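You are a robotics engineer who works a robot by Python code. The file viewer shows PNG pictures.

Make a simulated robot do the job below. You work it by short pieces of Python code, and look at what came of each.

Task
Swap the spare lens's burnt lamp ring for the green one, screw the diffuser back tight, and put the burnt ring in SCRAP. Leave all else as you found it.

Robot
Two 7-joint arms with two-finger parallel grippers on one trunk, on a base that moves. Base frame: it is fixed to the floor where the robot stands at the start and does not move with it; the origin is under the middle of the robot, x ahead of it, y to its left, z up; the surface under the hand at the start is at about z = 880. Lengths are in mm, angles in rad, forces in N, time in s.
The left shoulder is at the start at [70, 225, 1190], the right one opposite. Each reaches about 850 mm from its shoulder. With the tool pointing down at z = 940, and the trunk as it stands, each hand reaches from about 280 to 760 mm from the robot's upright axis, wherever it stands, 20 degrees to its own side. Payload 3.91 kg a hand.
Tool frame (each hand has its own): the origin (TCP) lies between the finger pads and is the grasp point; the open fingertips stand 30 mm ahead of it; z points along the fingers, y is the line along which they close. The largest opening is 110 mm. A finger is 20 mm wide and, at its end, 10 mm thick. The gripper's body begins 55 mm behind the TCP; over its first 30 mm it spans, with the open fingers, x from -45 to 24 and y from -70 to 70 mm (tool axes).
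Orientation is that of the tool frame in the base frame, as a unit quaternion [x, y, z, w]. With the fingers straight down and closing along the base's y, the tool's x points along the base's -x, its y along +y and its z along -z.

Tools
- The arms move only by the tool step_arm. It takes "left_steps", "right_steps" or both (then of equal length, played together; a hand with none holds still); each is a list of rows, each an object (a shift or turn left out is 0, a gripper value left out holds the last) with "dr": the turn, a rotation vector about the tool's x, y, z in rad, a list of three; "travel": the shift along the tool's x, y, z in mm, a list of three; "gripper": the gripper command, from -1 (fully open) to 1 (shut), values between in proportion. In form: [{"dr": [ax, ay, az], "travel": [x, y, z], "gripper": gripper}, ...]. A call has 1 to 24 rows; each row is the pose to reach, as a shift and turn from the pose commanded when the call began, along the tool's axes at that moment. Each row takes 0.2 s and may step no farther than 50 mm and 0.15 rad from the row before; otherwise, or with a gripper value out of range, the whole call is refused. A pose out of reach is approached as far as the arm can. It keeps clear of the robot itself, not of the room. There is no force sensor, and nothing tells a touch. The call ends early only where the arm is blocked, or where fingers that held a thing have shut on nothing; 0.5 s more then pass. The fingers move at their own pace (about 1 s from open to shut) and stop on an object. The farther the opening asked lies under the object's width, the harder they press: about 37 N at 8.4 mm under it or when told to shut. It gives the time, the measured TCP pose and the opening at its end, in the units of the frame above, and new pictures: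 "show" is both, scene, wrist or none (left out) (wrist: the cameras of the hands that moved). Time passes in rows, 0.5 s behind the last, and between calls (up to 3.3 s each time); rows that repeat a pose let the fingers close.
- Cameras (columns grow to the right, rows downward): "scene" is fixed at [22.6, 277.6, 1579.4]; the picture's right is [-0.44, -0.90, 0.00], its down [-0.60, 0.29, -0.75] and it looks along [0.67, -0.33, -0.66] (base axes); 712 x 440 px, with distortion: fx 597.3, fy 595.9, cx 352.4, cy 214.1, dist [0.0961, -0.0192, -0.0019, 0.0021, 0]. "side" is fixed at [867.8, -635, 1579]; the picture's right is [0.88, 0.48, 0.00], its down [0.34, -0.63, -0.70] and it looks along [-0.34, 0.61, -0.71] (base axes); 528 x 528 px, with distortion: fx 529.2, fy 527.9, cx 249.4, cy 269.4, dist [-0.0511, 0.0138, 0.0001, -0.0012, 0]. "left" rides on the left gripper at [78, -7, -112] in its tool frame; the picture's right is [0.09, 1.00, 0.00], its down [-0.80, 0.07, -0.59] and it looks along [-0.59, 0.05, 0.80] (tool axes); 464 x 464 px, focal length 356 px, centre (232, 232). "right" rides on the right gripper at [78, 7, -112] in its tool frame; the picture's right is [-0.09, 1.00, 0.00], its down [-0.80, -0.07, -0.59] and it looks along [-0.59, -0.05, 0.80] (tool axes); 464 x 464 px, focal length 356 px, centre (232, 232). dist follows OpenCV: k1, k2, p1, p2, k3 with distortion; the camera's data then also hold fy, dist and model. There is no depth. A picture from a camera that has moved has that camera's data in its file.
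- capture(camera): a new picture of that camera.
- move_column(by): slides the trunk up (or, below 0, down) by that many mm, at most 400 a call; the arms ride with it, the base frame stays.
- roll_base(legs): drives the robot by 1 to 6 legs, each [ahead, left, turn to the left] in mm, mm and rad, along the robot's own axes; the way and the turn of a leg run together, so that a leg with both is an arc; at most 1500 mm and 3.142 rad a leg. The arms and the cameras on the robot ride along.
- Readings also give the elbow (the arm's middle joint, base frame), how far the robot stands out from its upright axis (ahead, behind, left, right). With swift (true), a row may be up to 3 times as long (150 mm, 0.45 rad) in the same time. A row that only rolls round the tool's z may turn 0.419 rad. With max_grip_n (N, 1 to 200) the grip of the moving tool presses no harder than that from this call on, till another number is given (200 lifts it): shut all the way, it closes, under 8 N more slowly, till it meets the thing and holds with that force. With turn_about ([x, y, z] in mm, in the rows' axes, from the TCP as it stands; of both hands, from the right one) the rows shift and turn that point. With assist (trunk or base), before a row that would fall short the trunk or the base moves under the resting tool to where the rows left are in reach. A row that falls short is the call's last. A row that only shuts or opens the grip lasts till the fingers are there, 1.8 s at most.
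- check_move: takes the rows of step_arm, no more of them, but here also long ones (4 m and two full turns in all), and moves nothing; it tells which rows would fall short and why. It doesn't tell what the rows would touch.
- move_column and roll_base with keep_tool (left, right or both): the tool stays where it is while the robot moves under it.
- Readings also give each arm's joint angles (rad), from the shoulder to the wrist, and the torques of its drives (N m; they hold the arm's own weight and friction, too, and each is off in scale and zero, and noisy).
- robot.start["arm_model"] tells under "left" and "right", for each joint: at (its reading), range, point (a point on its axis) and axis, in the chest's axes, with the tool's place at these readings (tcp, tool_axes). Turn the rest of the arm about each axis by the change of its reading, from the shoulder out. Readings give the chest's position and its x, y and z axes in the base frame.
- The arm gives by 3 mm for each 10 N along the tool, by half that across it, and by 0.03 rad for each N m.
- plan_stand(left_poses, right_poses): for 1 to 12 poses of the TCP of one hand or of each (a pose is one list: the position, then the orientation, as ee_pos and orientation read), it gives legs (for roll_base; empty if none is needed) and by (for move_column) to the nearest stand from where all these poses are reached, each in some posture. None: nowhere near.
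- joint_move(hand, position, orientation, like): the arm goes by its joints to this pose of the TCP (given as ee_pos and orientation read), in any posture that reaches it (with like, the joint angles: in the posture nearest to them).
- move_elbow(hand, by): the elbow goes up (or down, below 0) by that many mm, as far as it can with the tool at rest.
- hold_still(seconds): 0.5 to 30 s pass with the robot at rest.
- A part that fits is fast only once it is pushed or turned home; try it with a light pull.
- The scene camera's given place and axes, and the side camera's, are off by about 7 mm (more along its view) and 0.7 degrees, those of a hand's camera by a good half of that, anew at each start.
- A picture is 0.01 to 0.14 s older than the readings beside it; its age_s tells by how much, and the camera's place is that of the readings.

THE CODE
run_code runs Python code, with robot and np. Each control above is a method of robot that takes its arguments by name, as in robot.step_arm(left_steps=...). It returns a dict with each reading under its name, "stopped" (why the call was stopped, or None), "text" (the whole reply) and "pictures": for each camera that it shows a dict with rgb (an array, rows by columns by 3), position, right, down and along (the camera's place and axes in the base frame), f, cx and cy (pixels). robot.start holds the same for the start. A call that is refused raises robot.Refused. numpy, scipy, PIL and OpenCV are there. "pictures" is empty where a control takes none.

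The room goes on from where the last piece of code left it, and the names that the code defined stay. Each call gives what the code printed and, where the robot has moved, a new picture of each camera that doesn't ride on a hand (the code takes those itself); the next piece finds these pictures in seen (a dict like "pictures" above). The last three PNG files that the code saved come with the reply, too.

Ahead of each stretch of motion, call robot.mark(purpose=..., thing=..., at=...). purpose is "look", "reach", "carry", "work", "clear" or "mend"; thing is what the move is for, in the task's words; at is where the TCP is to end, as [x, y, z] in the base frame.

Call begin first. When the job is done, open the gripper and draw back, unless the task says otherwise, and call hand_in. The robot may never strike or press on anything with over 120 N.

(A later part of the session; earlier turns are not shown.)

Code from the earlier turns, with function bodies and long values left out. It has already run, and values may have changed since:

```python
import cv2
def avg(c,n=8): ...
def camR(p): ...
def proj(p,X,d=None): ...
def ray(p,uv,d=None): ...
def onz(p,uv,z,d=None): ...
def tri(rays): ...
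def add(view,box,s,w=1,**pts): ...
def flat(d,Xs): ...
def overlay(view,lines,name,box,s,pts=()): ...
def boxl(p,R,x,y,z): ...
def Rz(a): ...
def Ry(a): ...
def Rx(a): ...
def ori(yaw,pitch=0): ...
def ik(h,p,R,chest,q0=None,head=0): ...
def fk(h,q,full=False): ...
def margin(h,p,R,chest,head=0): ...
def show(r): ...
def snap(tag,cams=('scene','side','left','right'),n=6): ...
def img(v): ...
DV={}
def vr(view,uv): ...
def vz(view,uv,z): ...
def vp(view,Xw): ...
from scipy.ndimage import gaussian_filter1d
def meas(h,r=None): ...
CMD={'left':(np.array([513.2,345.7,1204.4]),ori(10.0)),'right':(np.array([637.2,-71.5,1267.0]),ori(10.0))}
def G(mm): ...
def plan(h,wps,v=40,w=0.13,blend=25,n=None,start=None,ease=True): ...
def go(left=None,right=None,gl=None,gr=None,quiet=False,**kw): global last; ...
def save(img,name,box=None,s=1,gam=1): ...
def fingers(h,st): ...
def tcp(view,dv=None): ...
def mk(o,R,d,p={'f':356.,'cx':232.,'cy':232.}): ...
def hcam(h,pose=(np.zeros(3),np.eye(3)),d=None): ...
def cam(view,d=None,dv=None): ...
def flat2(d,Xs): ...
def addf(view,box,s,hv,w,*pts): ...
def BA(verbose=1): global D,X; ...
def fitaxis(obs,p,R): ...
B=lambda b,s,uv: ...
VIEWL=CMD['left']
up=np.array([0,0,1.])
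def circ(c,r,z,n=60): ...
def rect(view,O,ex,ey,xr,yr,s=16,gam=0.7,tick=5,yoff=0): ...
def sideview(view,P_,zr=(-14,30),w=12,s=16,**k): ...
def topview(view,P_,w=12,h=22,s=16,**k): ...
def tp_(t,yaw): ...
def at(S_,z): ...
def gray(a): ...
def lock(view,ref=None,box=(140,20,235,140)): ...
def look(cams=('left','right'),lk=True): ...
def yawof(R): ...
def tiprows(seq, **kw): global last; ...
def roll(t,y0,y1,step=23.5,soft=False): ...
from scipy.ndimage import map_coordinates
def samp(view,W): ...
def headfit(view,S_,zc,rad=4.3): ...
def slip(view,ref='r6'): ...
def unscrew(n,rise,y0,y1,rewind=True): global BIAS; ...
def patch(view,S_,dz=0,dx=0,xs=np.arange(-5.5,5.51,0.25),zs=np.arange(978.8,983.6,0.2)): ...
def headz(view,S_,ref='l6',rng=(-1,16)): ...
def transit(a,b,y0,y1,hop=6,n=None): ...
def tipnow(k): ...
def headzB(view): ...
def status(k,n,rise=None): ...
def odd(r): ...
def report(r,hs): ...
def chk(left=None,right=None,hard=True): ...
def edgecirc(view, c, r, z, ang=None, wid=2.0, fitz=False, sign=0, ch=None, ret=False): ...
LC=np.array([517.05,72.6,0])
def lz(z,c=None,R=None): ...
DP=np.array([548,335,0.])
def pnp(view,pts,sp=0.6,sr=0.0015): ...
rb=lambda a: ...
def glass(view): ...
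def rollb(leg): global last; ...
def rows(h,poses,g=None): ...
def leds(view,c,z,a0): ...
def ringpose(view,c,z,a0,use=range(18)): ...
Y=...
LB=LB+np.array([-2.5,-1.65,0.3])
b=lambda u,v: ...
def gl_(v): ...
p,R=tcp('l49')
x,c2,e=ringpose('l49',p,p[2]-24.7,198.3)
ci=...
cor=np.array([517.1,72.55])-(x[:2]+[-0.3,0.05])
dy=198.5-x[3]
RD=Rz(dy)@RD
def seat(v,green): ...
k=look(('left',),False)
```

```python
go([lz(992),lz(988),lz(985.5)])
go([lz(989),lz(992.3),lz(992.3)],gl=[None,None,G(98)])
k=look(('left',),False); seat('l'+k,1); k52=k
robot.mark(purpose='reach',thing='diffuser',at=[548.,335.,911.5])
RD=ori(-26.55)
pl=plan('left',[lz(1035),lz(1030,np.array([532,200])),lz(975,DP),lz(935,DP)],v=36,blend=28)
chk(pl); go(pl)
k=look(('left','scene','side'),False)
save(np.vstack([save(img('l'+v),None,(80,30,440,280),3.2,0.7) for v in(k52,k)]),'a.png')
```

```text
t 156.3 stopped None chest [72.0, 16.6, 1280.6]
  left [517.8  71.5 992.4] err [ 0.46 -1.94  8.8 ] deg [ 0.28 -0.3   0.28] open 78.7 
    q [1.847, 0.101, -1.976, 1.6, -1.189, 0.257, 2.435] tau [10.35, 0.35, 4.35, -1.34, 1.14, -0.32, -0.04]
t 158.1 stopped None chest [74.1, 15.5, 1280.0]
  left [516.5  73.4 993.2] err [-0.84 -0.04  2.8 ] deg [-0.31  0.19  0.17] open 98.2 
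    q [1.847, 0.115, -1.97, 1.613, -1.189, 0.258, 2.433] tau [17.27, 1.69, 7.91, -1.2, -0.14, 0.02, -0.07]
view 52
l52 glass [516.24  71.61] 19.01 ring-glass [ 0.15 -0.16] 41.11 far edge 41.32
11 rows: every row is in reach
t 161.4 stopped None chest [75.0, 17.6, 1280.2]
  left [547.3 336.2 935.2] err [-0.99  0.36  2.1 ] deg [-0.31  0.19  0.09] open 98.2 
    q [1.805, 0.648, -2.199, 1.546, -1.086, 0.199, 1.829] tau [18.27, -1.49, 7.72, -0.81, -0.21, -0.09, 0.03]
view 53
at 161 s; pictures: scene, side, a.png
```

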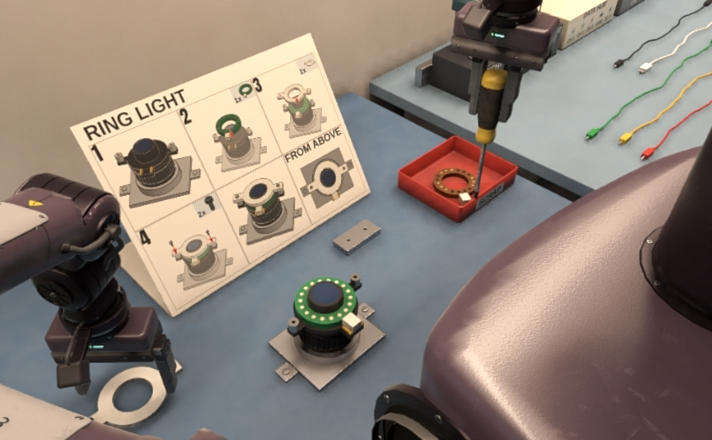

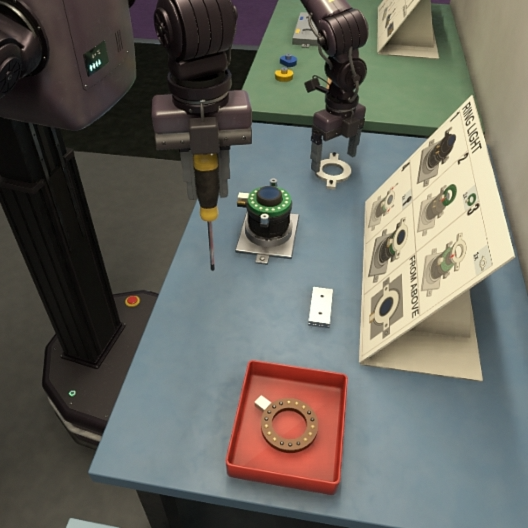

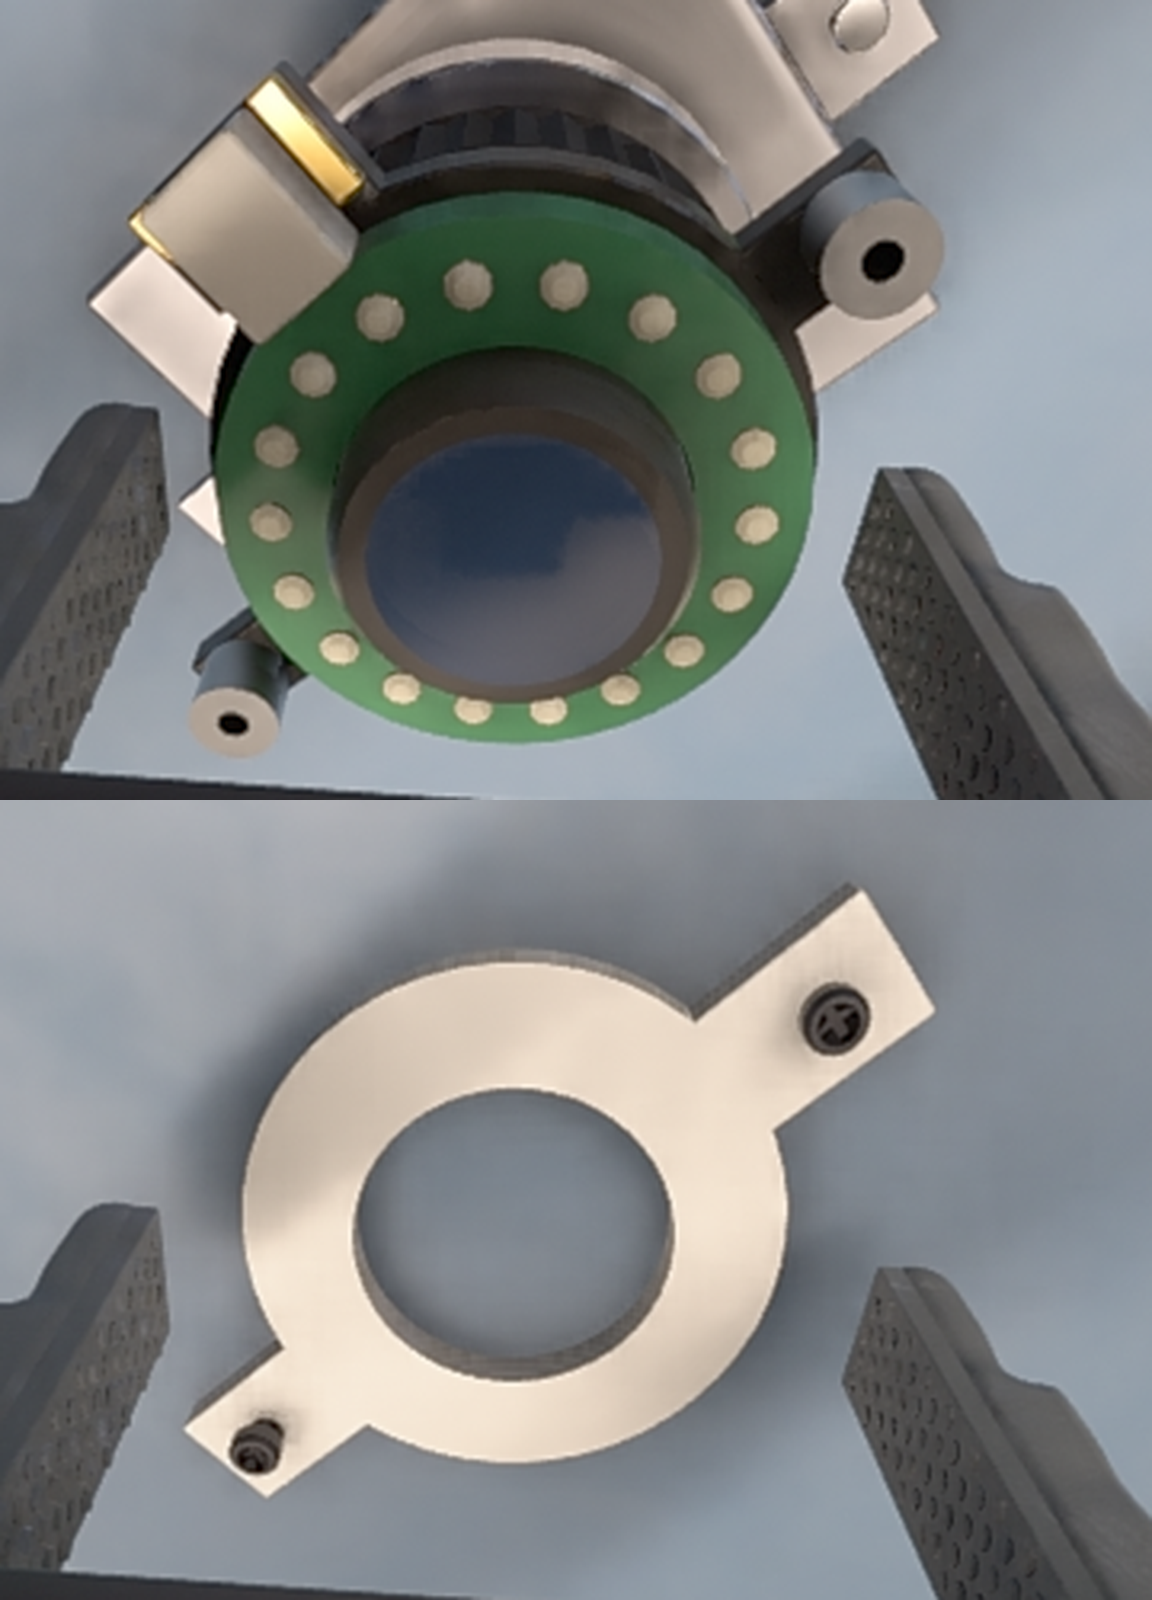

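```python
def edgeline(view,A,Bp,wid=1.5,n=12):
    d=(Bp-A)/np.linalg.norm(Bp-A); nn=np.cross(d,up); rr=np.arange(-wid,wid,0.05); im=gray(img(view)); out=[]
    for t in np.linspace(0,1,n):
        c=A+(Bp-A)*t; uv=vp(view,c+rr[:,None]*nn)-0.5; g=np.abs(gaussian_filter1d(map_coordinates(im,[uv[:,1],uv[:,0]],order=1),5,order=1,mode='nearest')); out.append(c+rr[np.argmax(g)]*nn)
    return np.array(out)
def diffpose(view,c,z,a=108.45):
    for it in range(2):
        ci=edgecirc(view,c,25,z,sign=1,wid=2.5); c=ci[0]; e=Rz(a)[:,0]; n=Rz(a)[:,1]
        s=[np.median((edgeline(view,c+e*50+n*o,c+e*64+n*o)-c)@n) for o in(-10,10)]; a+=np.degrees(np.mean(s)/57)
    p,R=tcp(view); print(view,'centre',c,'r',ci[1],'ang %.2f'%a,'w %.2f'%(s[1]-s[0]),'in tool',R.T@(c-p),'%.2f'%(a-yawof(R))); return c,a
for v in('l31','l32','l34','l35'): p,R=tcp(v); diffpose(v,p,p[2]-23.4)
c,a=diffpose('l53',DP,887.0); p,R=tcp('l53')
LB[:2]=(CMD['left'][0]-p)[:2]; DP2=c.copy(); RD=Rz(np.clip(a-yawof(R)-135.05,-2,2))@RD
go([lz(925,DP2),lz(916,DP2),lz(911.6,DP2)],gl=G(95))
go([CMD['left']],gl=1,max_grip_n=16)
k=look(('left',),False); p,R=tcp('l'+k); diffpose('l'+k,p,p[2]-24.4)
save(np.vstack([save(img('l'+v),None,(80,40,440,290),3.2,0.7) for v in('35',k)]),'a.png')
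```

```text
l31 centre [516.56  71.44 977.96] r 25.08 ang 108.70 w 19.90 in tool [-0.27 -1.33 23.4 ] 135.37
l32 centre [517.31  72.49 977.63] r 25.07 ang 109.18 w 19.83 in tool [-0.4   0.18 23.4 ] 135.52
l34 centre [548.87 335.55 899.75] r 25.12 ang 109.24 w 19.95 in tool [-0.43  0.22 23.4 ] 135.47
l35 centre [547.8  335.81 886.81] r 25.11 ang 109.20 w 19.95 in tool [-0.41  0.23 23.4 ] 135.45
l53 centre [547.17 334.61 887.  ] r 24.85 ang 109.05 w 19.85 in tool [-0.85 -0.12 48.23] 135.47
t 162.2 stopped None chest [74.9, 17.6, 1280.2]
  left [547.  335.2 912.3] err [-1.87  0.11  2.6 ] deg [-0.28  0.3   0.26] open 95.1 
    q [1.747, 0.628, -2.201, 1.511, -1.051, 0.176, 1.831] tau [18.33, -1.16, 7.46, -0.89, -0.05, -0.08, -0.03]
t 163.6 stopped None chest [74.8, 17.5, 1280.3]
  left [548.  333.6 911.5] err [-0.87 -1.49  1.8 ] deg [-0.26  0.41  0.26] open 80.7 
    q [1.745, 0.625, -2.199, 1.506, -1.054, 0.176, 1.831] tau [16.79, -0.69, 7.31, -0.99, -0.08, 0.07, -0.09]
view 54
l54 centre [547.08 333.68 886.77] r 24.83 ang 109.23 w 19.75 in tool [ 0.72  0.13 24.4 ] 135.13
at 164 s; pictures: scene, side, a.png
```

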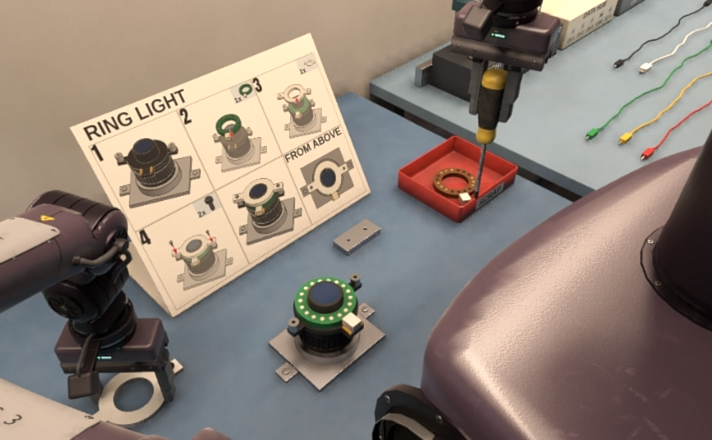

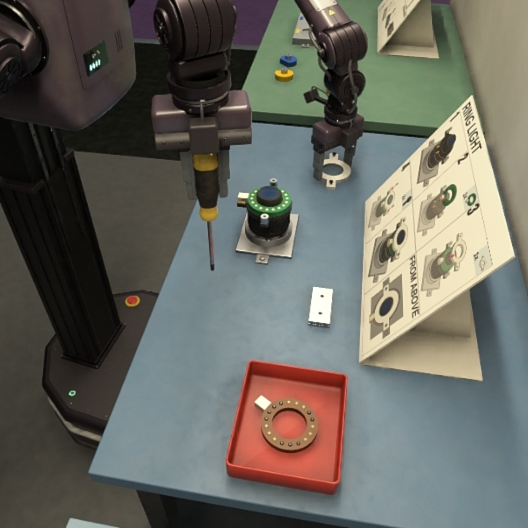

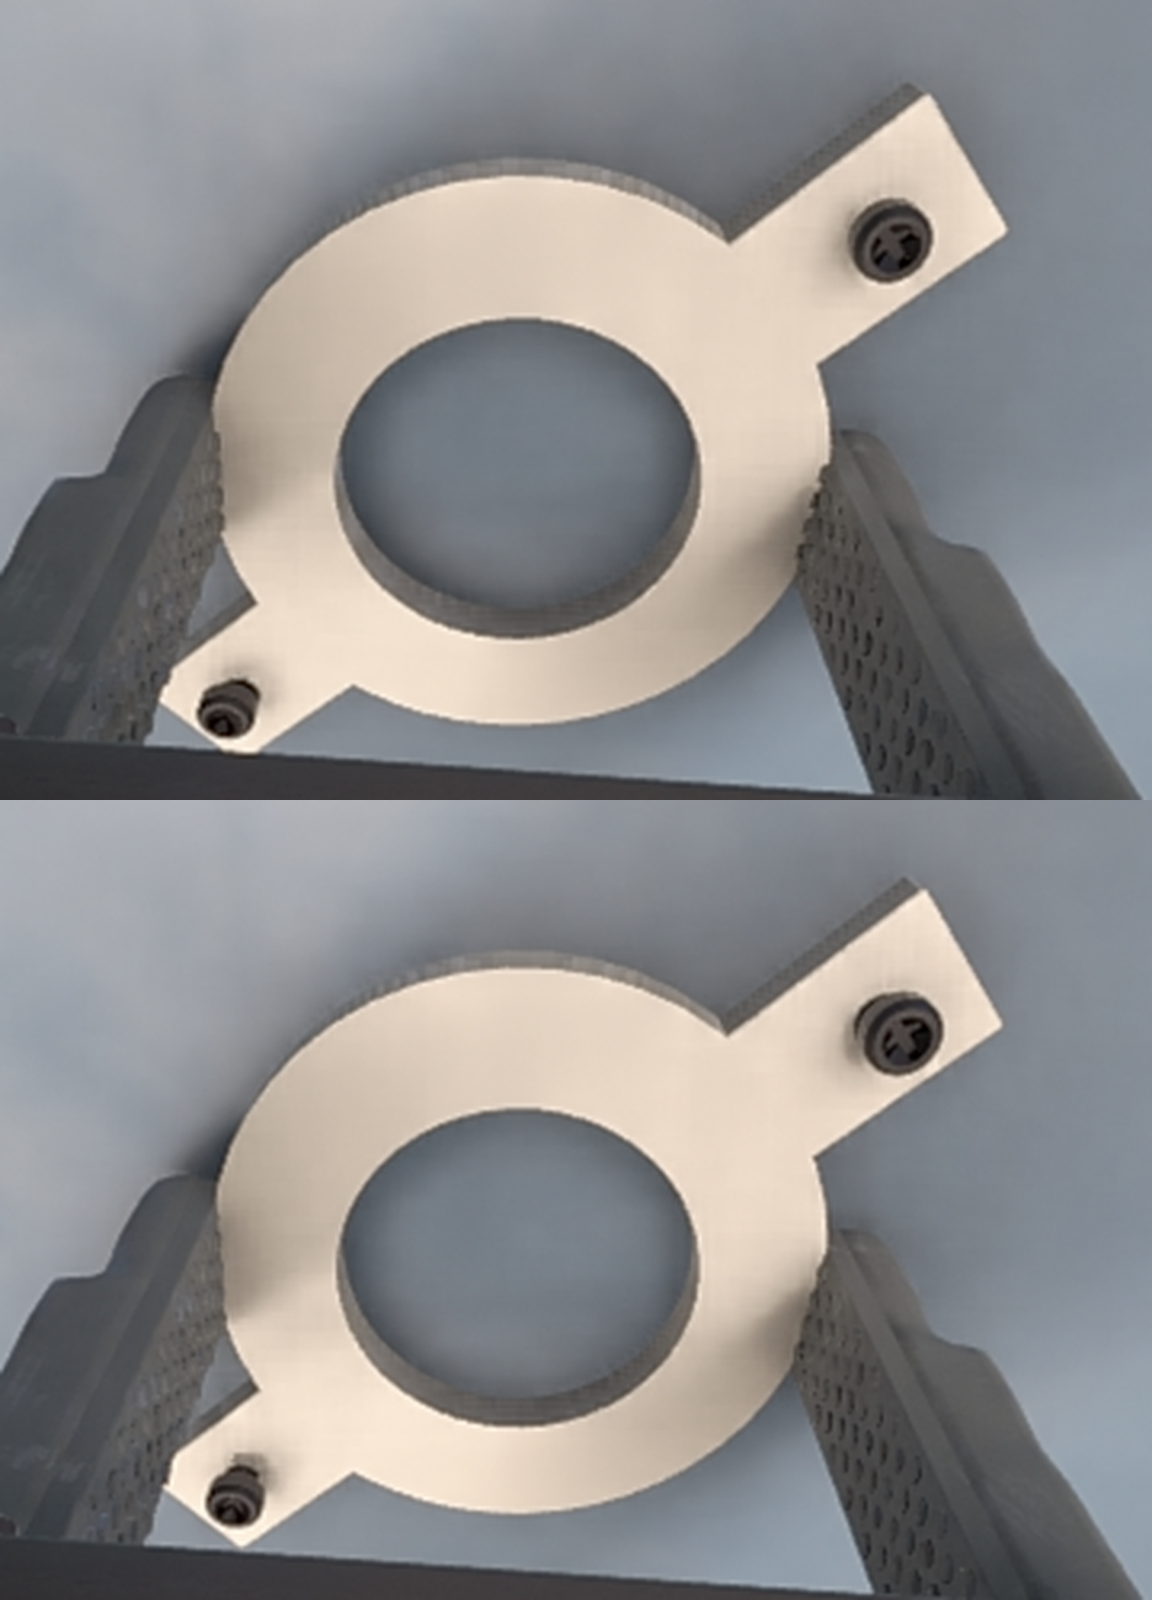

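```python
robot.mark(purpose='carry',thing='diffuser',at=[517.,72.6,1004.])
a1,a2,a3=lz(914,DP2),lz(920,DP2),lz(985,DP2)
LB=np.array([0.6,0.9,-1.9]); RD=ori(-26.7)
pl=[a1,a2]+plan('left',[a3,lz(1038,np.array([532,200])),lz(1042),lz(1027)],v=30,blend=26,start=a2)+[lz(1022)]
chk(pl); go(pl)
k=look(('left','scene','side'),False)
save(img('l'+k),'a.png',(110,15,410,285),4.6,0.7)
```

```text
16 rows: every row is in reach
t 167.3 stopped None chest [75.6, 17.0, 1280.5]
  left [ 518.4   72.9 1022.7] err [ 0.75 -0.6   2.6 ] deg [-0.42  0.22  0.35] open 80.7 
    q [1.906, 0.124, -1.943, 1.628, -1.216, 0.314, 2.44] tau [17.09, 1.08, 8.08, -2.27, -0.16, 0.07, -0.02]
view 55
at 167 s; pictures: scene, side, a.png
```

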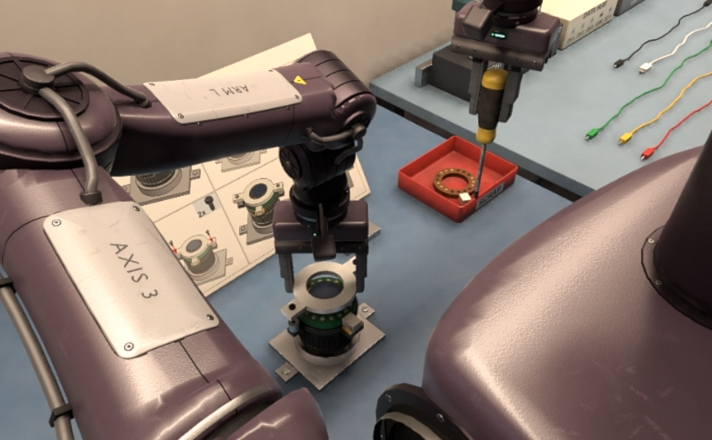

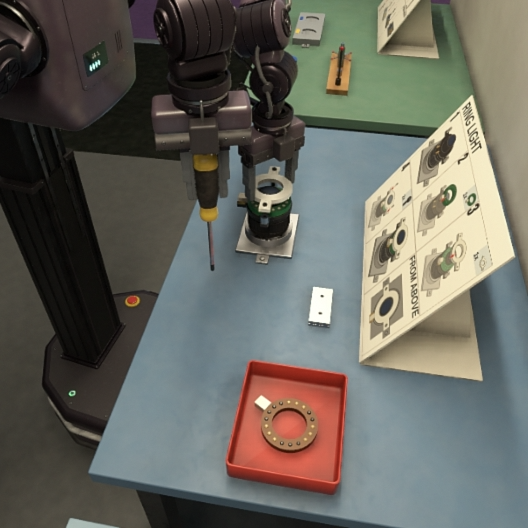

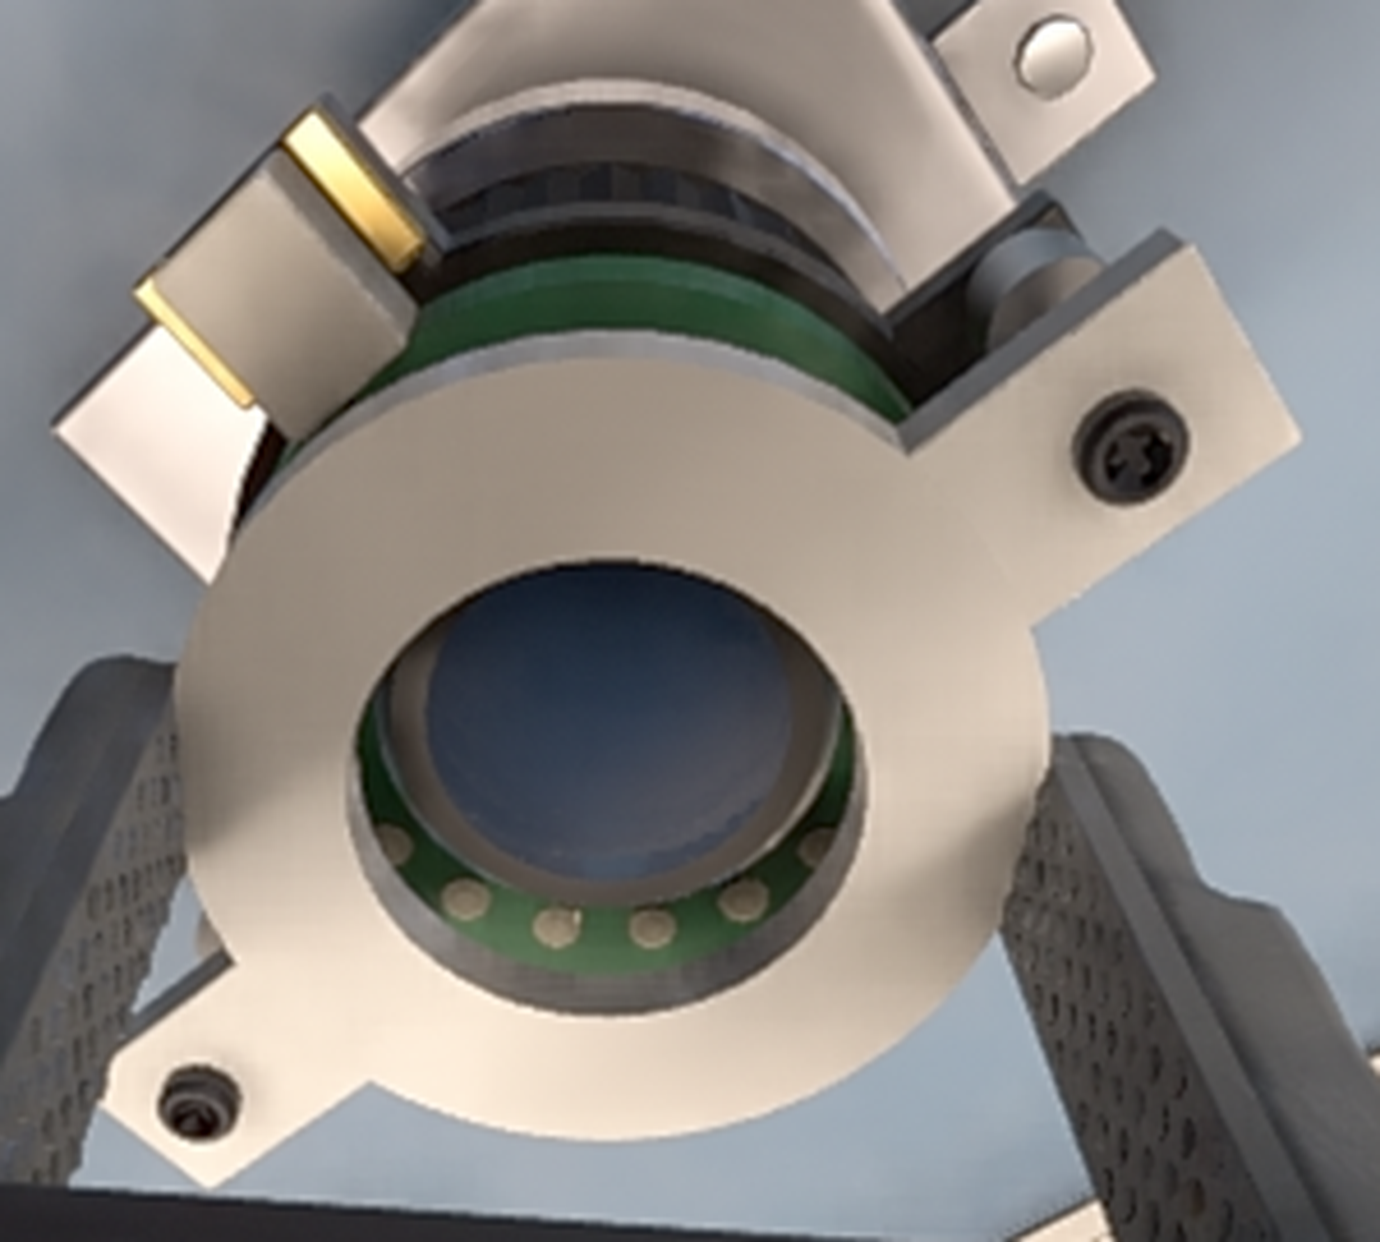

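```python
b37=lambda u,v:B((110,10),5,(u,v))
FEAT={'pBf':(Y['pBf'],7),'fAk':(Y['fAk'],6),'bA':(Y['bA'],7),'gold':(vz('l37',b37(340,152),961),3.5),'brk':(vz('l37',b37(1122,252),956),3)}
def gridW(c,h,s=0.2): g=np.arange(-h,h+1e-6,s); return c+np.stack([*np.meshgrid(g,g),np.zeros((len(g),len(g)))],-1)
def match(view,ref,c,h,m=3):
    T_=samp(ref,gridW(c,h)).astype(np.float32); I=samp(view,gridW(c,h+m)).astype(np.float32)
    f=lambda a:cv2.GaussianBlur(a,(0,0),1.5)
    r=cv2.matchTemplate(f(I),f(T_),cv2.TM_CCOEFF_NORMED); j,i=np.unravel_index(r.argmax(),r.shape)
    if not(0<i<r.shape[1]-1 and 0<j<r.shape[0]-1): return None,0
    q=lambda a,b,c:0.5*(a-c)/(a-2*b+c); d=np.array([i+q(*r[j,i-1:i+2]),j+q(*r[j-1:j+2,i]),m/0.2])*0.2-m
    return vp(view,c+d),r.max()
def auto(view,ang=None):
    DV.pop(view,None); pts=[]
    for n,(c,h) in FEAT.items():
        if vp(view,gridW(c,h,h).reshape(-1,3)).min()<0: continue
        uv,s=match(view,'l37',c,h)
        if s>0.9: pts.append((c,uv))
        else: print('skip',n,s)
    g=vp(view,edgecirc(view,LC,19,981.39,ang=ang,wid=2.5,sign=1,ch=rb)[0]); pts+=[(Y['GC'],g)]*3
    pnp(view,pts)
def screwc(view,c,zc):
    c=np.r_[c[:2],zc]
    for it in range(3):
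        W=gridW(c,6.5).reshape(-1,3); W=W[np.linalg.norm(W-c,axis=1)<6.5]; v=samp(view,W); c=W[v<(np.percentile(v,15)+np.percentile(v,85))/2].mean(0)
    return c
def dstate(view,z,rise=0):
    c,a=diffpose(view,LC,z); e=Rz(a)[:,0]
    sa,sb=screwc(view,c+56*e,z+1.6+rise),screwc(view,c-56*e,z+1.6+rise); print('   screws',sa[:2],sb[:2]); return c,a,sa,sb
for v in('l30','l31'): auto(v); dstate(v,978.39,3.1)
auto('l55',np.arange(-135,85,4)); p,R=tcp('l55')
for dz in(25.4,26,26.5): dstate('l55',p[2]-dz)
print(Y['PA'],Y['PB'])
```

```text
skip brk 0.8818166
l30 tcp [ 515.94   70.99 1035.04] yaw -26.66 rms px 0.08 [0.05 0.7  0.7 ]
l30 centre [517.15  72.49 978.39] r 24.99 ang 108.68 w 19.90 in tool [-0.43  1.85 56.65] 135.34
   screws [499.17 125.49] [534.45  19.51]
skip brk 0.8457513
l31 tcp [ 517.61   73.74 1001.58] yaw -26.65 rms px 0.10 [0.68 1.   0.22]
l31 centre [517.13  72.51 978.39] r 25.04 ang 108.73 w 19.90 in tool [-0.15 -1.34 23.18] 135.38
   screws [499.12 125.59] [534.43  19.56]
l55 tcp [ 518.17   71.81 1022.5 ] yaw -26.38 rms px 0.06 [ 0.07 -0.32 -0.12]
l55 centre [518.09  71.86 997.1 ] r 25.01 ang 108.93 w 19.80 in tool [ 0.09  0.2  25.4 ] 135.31
   screws [500.74 124.47] [535.77  17.94]
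l55 centre [518.41  71.74 996.5 ] r 25.12 ang 108.94 w 19.93 in tool [-0.25  0.24 26.  ] 135.32
   screws [500.97 124.58] [536.18  17.58]
l55 centre [518.68  71.64 996.  ] r 25.21 ang 108.95 w 19.97 in tool [-0.54  0.28 26.5 ] 135.33
   screws [501.18 124.67] [536.51  17.29]
[498.82 125.57 971.3 ] [534.22  19.84 971.3 ]
at 167 s; pictures: none, as the robot has not moved
```

```python
LB=LB+np.array([-1.2,0.9,-0.4]); RD=Rz(-0.12)@RD
go([lz(1019),lz(1016),lz(1012.5),lz(1009.3)])
k=look(('left',),False); auto('l'+k); p,R=tcp('l'+k); c,a,sa,sb=dstate('l'+k,p[2]-25.6)
SA0,SB0=np.array([499.15,125.55]),np.array([534.44,19.54]); print(sa[:2]-SA0,sb[:2]-SB0)
save(img('l'+k),'a.png',(110,15,410,285),3.5,0.7)
```

```text
t 169.1 stopped None chest [75.7, 16.8, 1280.5]
  left [ 515.3   72.5 1010. ] err [-1.15 -1.9   3.  ] deg [-0.31  0.19  0.47] open 80.7 
    q [1.88, 0.126, -1.955, 1.63, -1.201, 0.288, 2.44] tau [17.44, 1.71, 8.25, -1.46, -0.14, -0.07, 0.01]
view 56
skip brk 0.86324424
l56 tcp [ 516.84   73.24 1009.33] yaw -26.38 rms px 0.06 [0.5  1.13 0.09]
l56 centre [516.84  73.27 983.73] r 25.02 ang 108.88 w 19.90 in tool [-0.   0.2 25.6] 135.25
   screws [499.16 126.23] [534.55  19.29]
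[0.01 0.68] [ 0.11 -0.25]
at 169 s; pictures: scene, side, a.png
```

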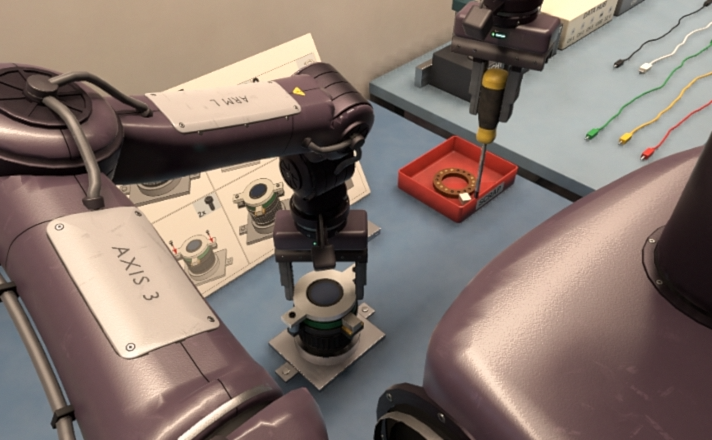

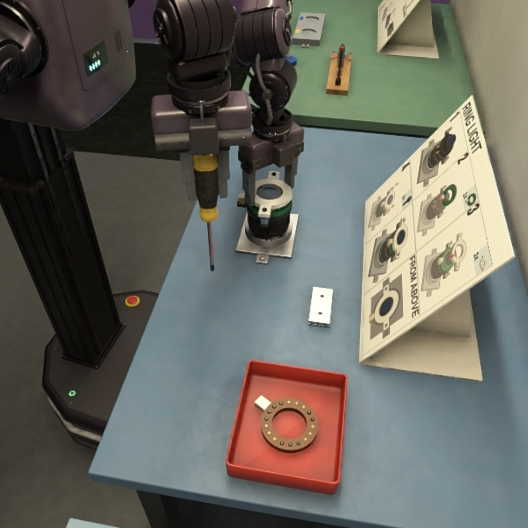

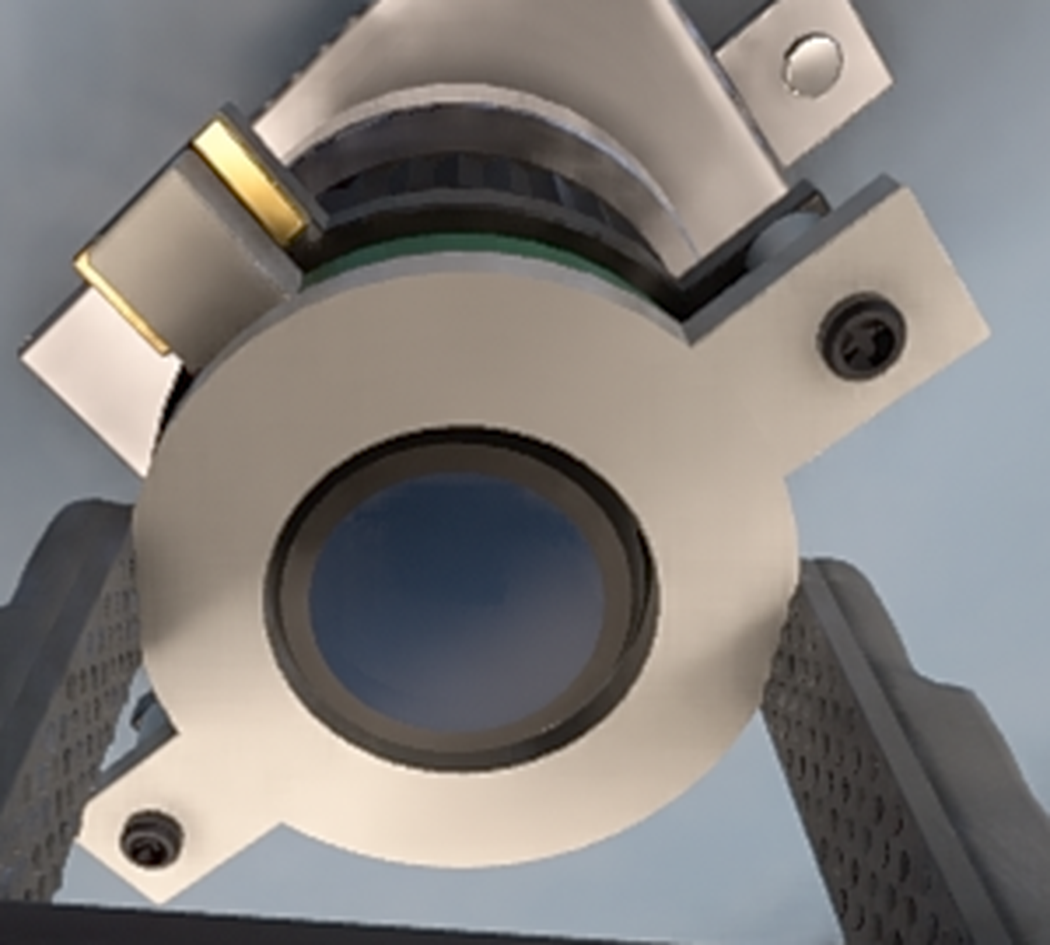

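```python
LB=LB+np.array([0.1,-0.5,0]); RD=Rz(-0.06)@RD
go([lz(1008.6),lz(1007),lz(1005),lz(1003)])
k=look(('left',),False); auto('l'+k); p,R=tcp('l'+k); c,a,sa,sb=dstate('l'+k,978.39,3.1); print(sa[:2]-SA0,sb[:2]-SB0)
save(np.vstack([save(img('l'+v),None,(80,40,440,290),3.2,0.7) for v in('31',k)]),'a.png')
```

```text
t 170.1 stopped None chest [75.8, 16.7, 1280.5]
  left [ 516.2   73.4 1004.2] err [-0.35 -0.5   3.5 ] deg [-0.31  0.19  0.53] open 80.7 
    q [1.869, 0.124, -1.96, 1.628, -1.196, 0.276, 2.44] tau [16.5, 0.97, 7.26, -1.36, -0.34, 0.31, -0.08]
view 57
skip brk 0.824742
l57 tcp [ 516.65   73.11 1004.11] yaw -26.40 rms px 0.08 [0.65 0.14 0.67]
l57 centre [516.77  73.09 978.39] r 25.09 ang 108.89 w 20.02 in tool [-0.11  0.21 25.72] 135.29
   screws [499.08 125.49] [534.15  20.04]
[-0.07 -0.06] [-0.29  0.5 ]
at 170 s; pictures: scene, side, a.png
```

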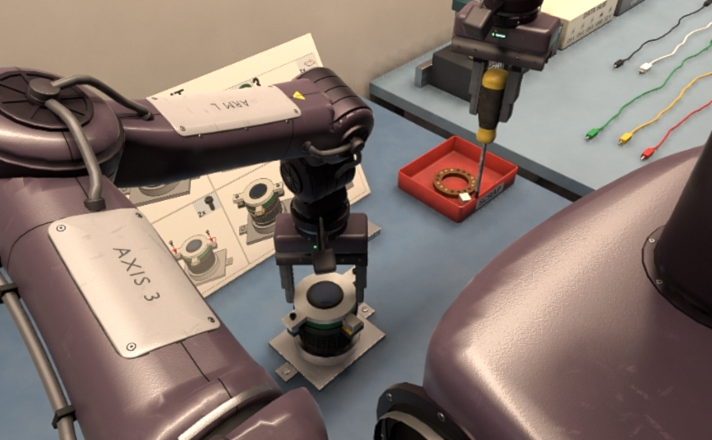

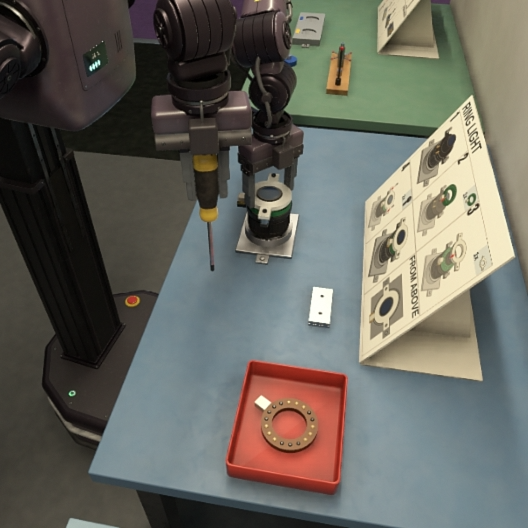

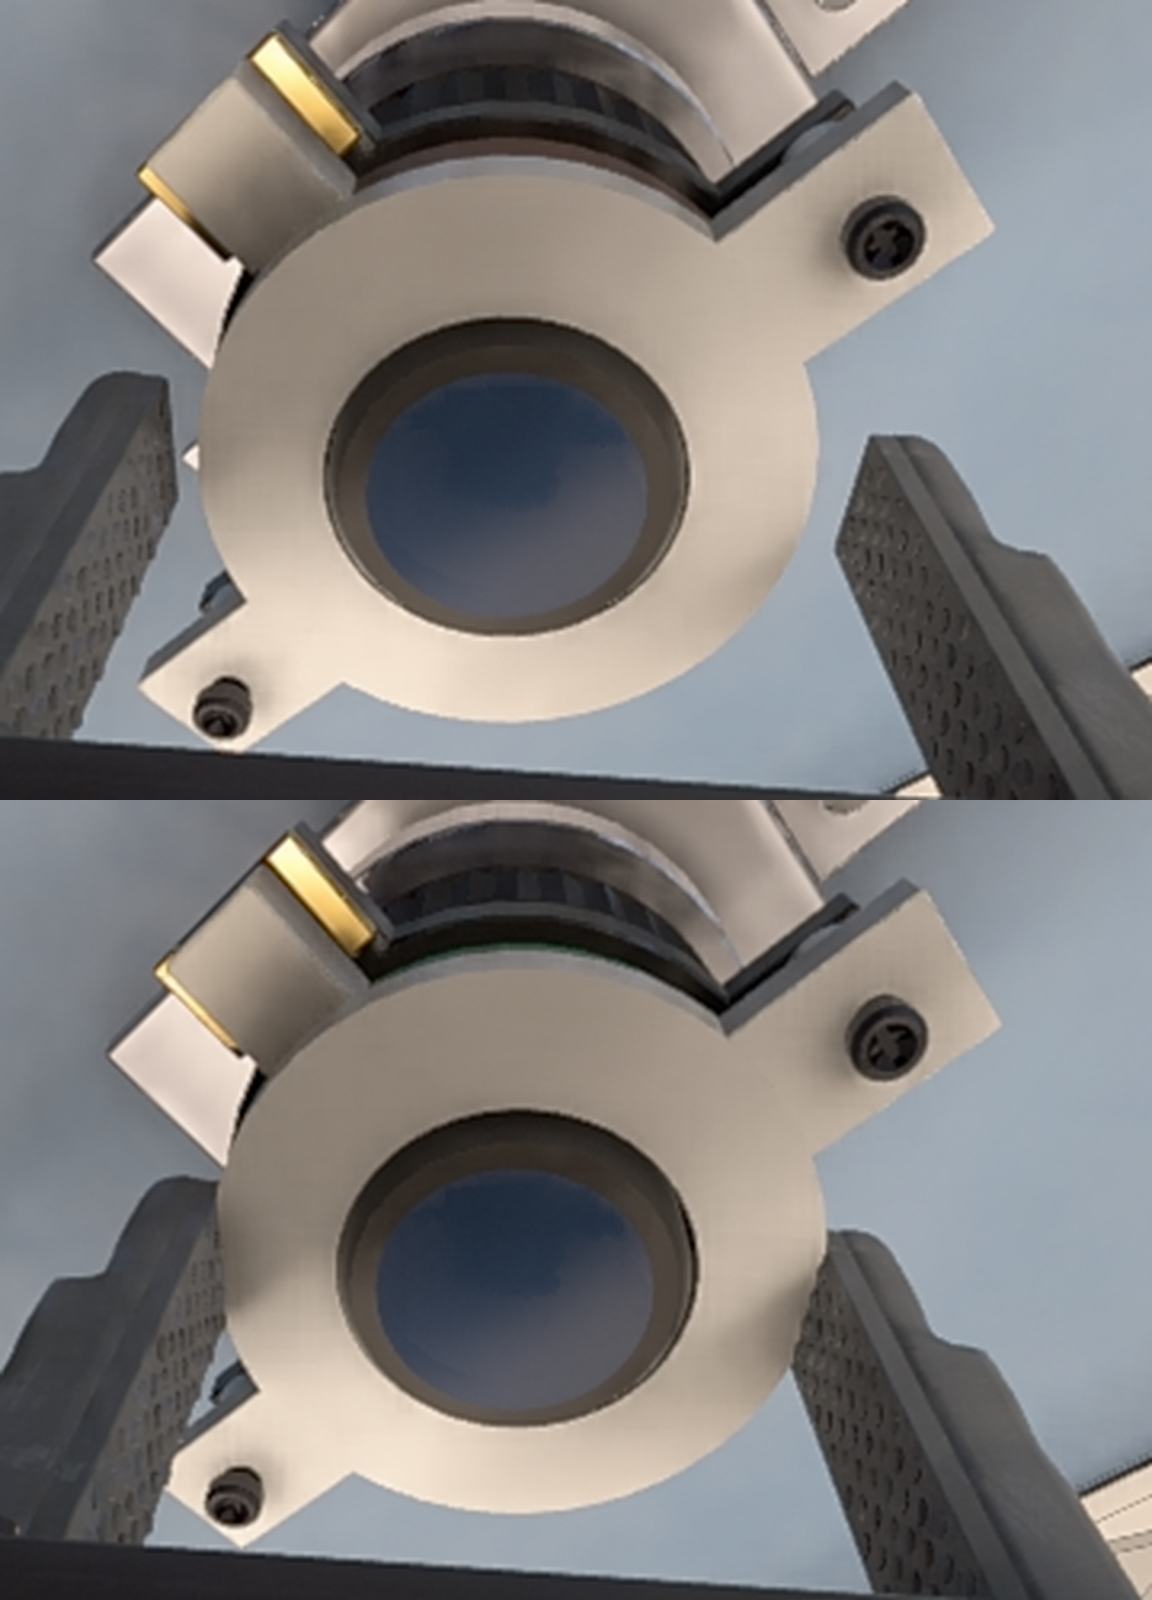

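```python
LB=LB+np.array([0.45,-0.7,0])
go([lz(1003.5)])
k=look(('left',),False); auto('l'+k); c,a,sa,sb=dstate('l'+k,978.39,3.1); print(sa[:2]-SA0,sb[:2]-SB0)
if np.linalg.norm(c[:2]-[517.14,72.5])<0.4:
    robot.mark(purpose='clear',thing='diffuser',at=list(map(float,VIEWL[0])))
    go([CMD['left']],gl=G(98))
    k=look(('left',),False); auto('l'+k); c,a,sa,sb=dstate('l'+k,978.39,3.1); print(sa[:2]-SA0,sb[:2]-SB0)
save(np.vstack([np.hstack([topview('l'+v,np.r_[S_,982.3],w=7,h=7,s=36,gam=0.45) for S_ in(SA0,SB0)]) for v in('31',k)]),'a.png')
```

```text
t 170.4 stopped None chest [75.5, 16.8, 1280.5]
  left [ 516.4   73.  1004. ] err [-0.6 -0.2  2.8] deg [-0.17  0.28  0.39] open 80.7 
    q [1.869, 0.119, -1.962, 1.621, -1.197, 0.281, 2.438] tau [17.33, 1.83, 8.22, -1.41, -0.04, -0.09, -0.07]
view 58
skip brk 0.8428839
l58 tcp [ 516.75   72.9  1003.97] yaw -26.40 rms px 0.10 [0.56 0.43 0.52]
l58 centre [516.75  72.97 978.39] r 25.05 ang 108.81 w 20.03 in tool [-0.04  0.2  25.58] 135.21
   screws [499.07 125.5 ] [534.19  20.01]
[-0.08 -0.05] [-0.25  0.47]
at 170 s; pictures: scene, side, a.png
```

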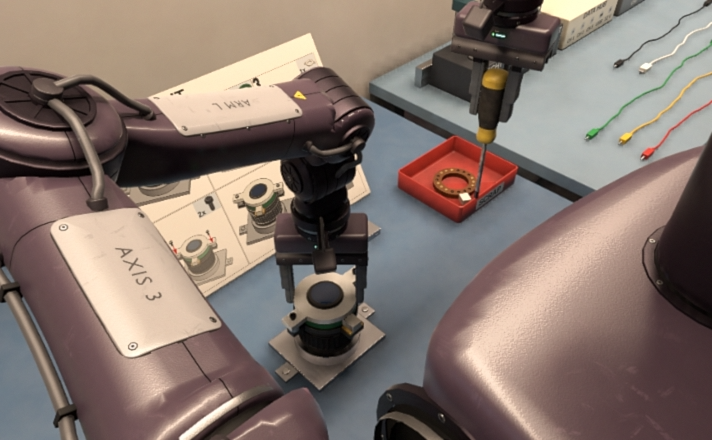

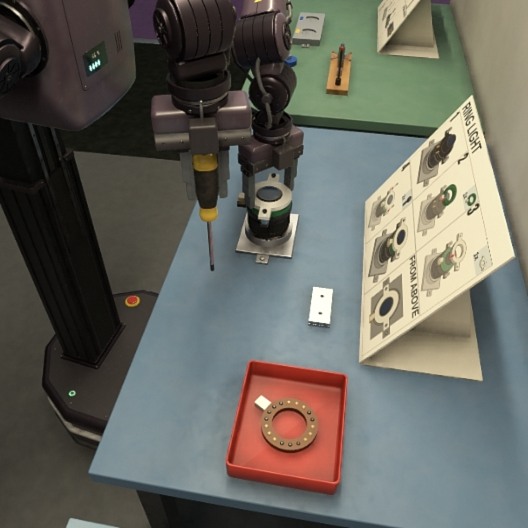

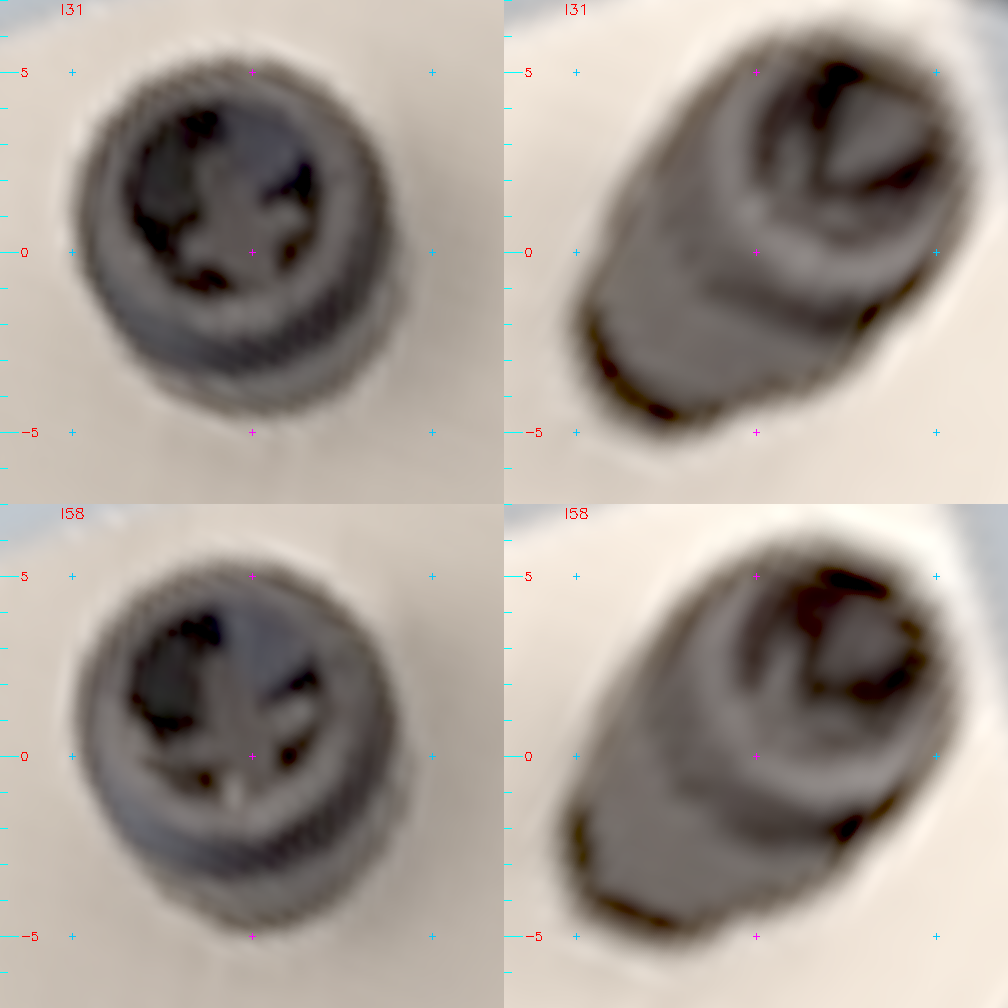

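```python
LB=LB+np.array([0.3,-0.2,0])
go([lz(1004.4)])
k=look(('left',),False); auto('l'+k); c,a,sa,sb=dstate('l'+k,978.39,3.1); print(sa[:2]-SA0,sb[:2]-SB0)
if np.linalg.norm(c[:2]-[517.14,72.5])<0.5:
    robot.mark(purpose='clear',thing='diffuser',at=list(map(float,VIEWL[0])))
    go([CMD['left']],gl=G(98))
    k=look(('left',),False); auto('l'+k); c,a,sa,sb=dstate('l'+k,978.39,3.1); print(sa[:2]-SA0,sb[:2]-SB0)
save(np.vstack([np.hstack([topview('l'+v,np.r_[S_,982.3],w=7,h=7,s=36,gam=0.45) for S_ in(SA0,SB0)]) for v in('31',k)]),'a.png')
```

```text
t 170.8 stopped None chest [75.7, 16.9, 1280.5]
  left [ 517.4   72.9 1004.6] err [ 0.1 -0.1  2.5] deg [-0.42  0.22  0.53] open 80.7 
    q [1.869, 0.12, -1.96, 1.621, -1.197, 0.279, 2.438] tau [16.78, 0.78, 8.02, -1.77, -0.14, 0.04, -0.03]
view 59
skip brk 0.8785221
l59 tcp [ 517.47   72.5  1004.3 ] yaw -26.36 rms px 0.09 [0.78 0.31 0.74]
l59 centre [517.63  72.45 978.39] r 25.11 ang 108.94 w 20.02 in tool [-0.17  0.22 25.91] 135.30
   screws [499.18 125.5 ] [534.46  19.8 ]
[ 0.03 -0.05] [0.02 0.26]
t 171.6 stopped None chest [75.6, 16.8, 1280.2]
  left [ 518.6   72.3 1005.4] err [ 1.3 -0.7  3.3] deg [-0.03  0.36  0.53] open 98.2 
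    q [1.883, 0.108, -1.974, 1.621, -1.185, 0.293, 2.447] tau [16.38, 1.75, 7.72, -1.87, -0.1, -0.09, -0.04]
view 60
skip brk 0.83610016
l60 tcp [ 517.43   71.57 1004.72] yaw -26.39 rms px 0.09 [-0.53 -0.71  0.03]
l60 centre [517.03  72.4  978.39] r 25.04 ang 108.98 w 19.90 in tool [ 0.64  0.62 26.33] 135.37
   screws [499.09 125.46] [534.34  19.93]
[-0.06 -0.09] [-0.1   0.39]
at 172 s; pictures: scene, side, a.png
```

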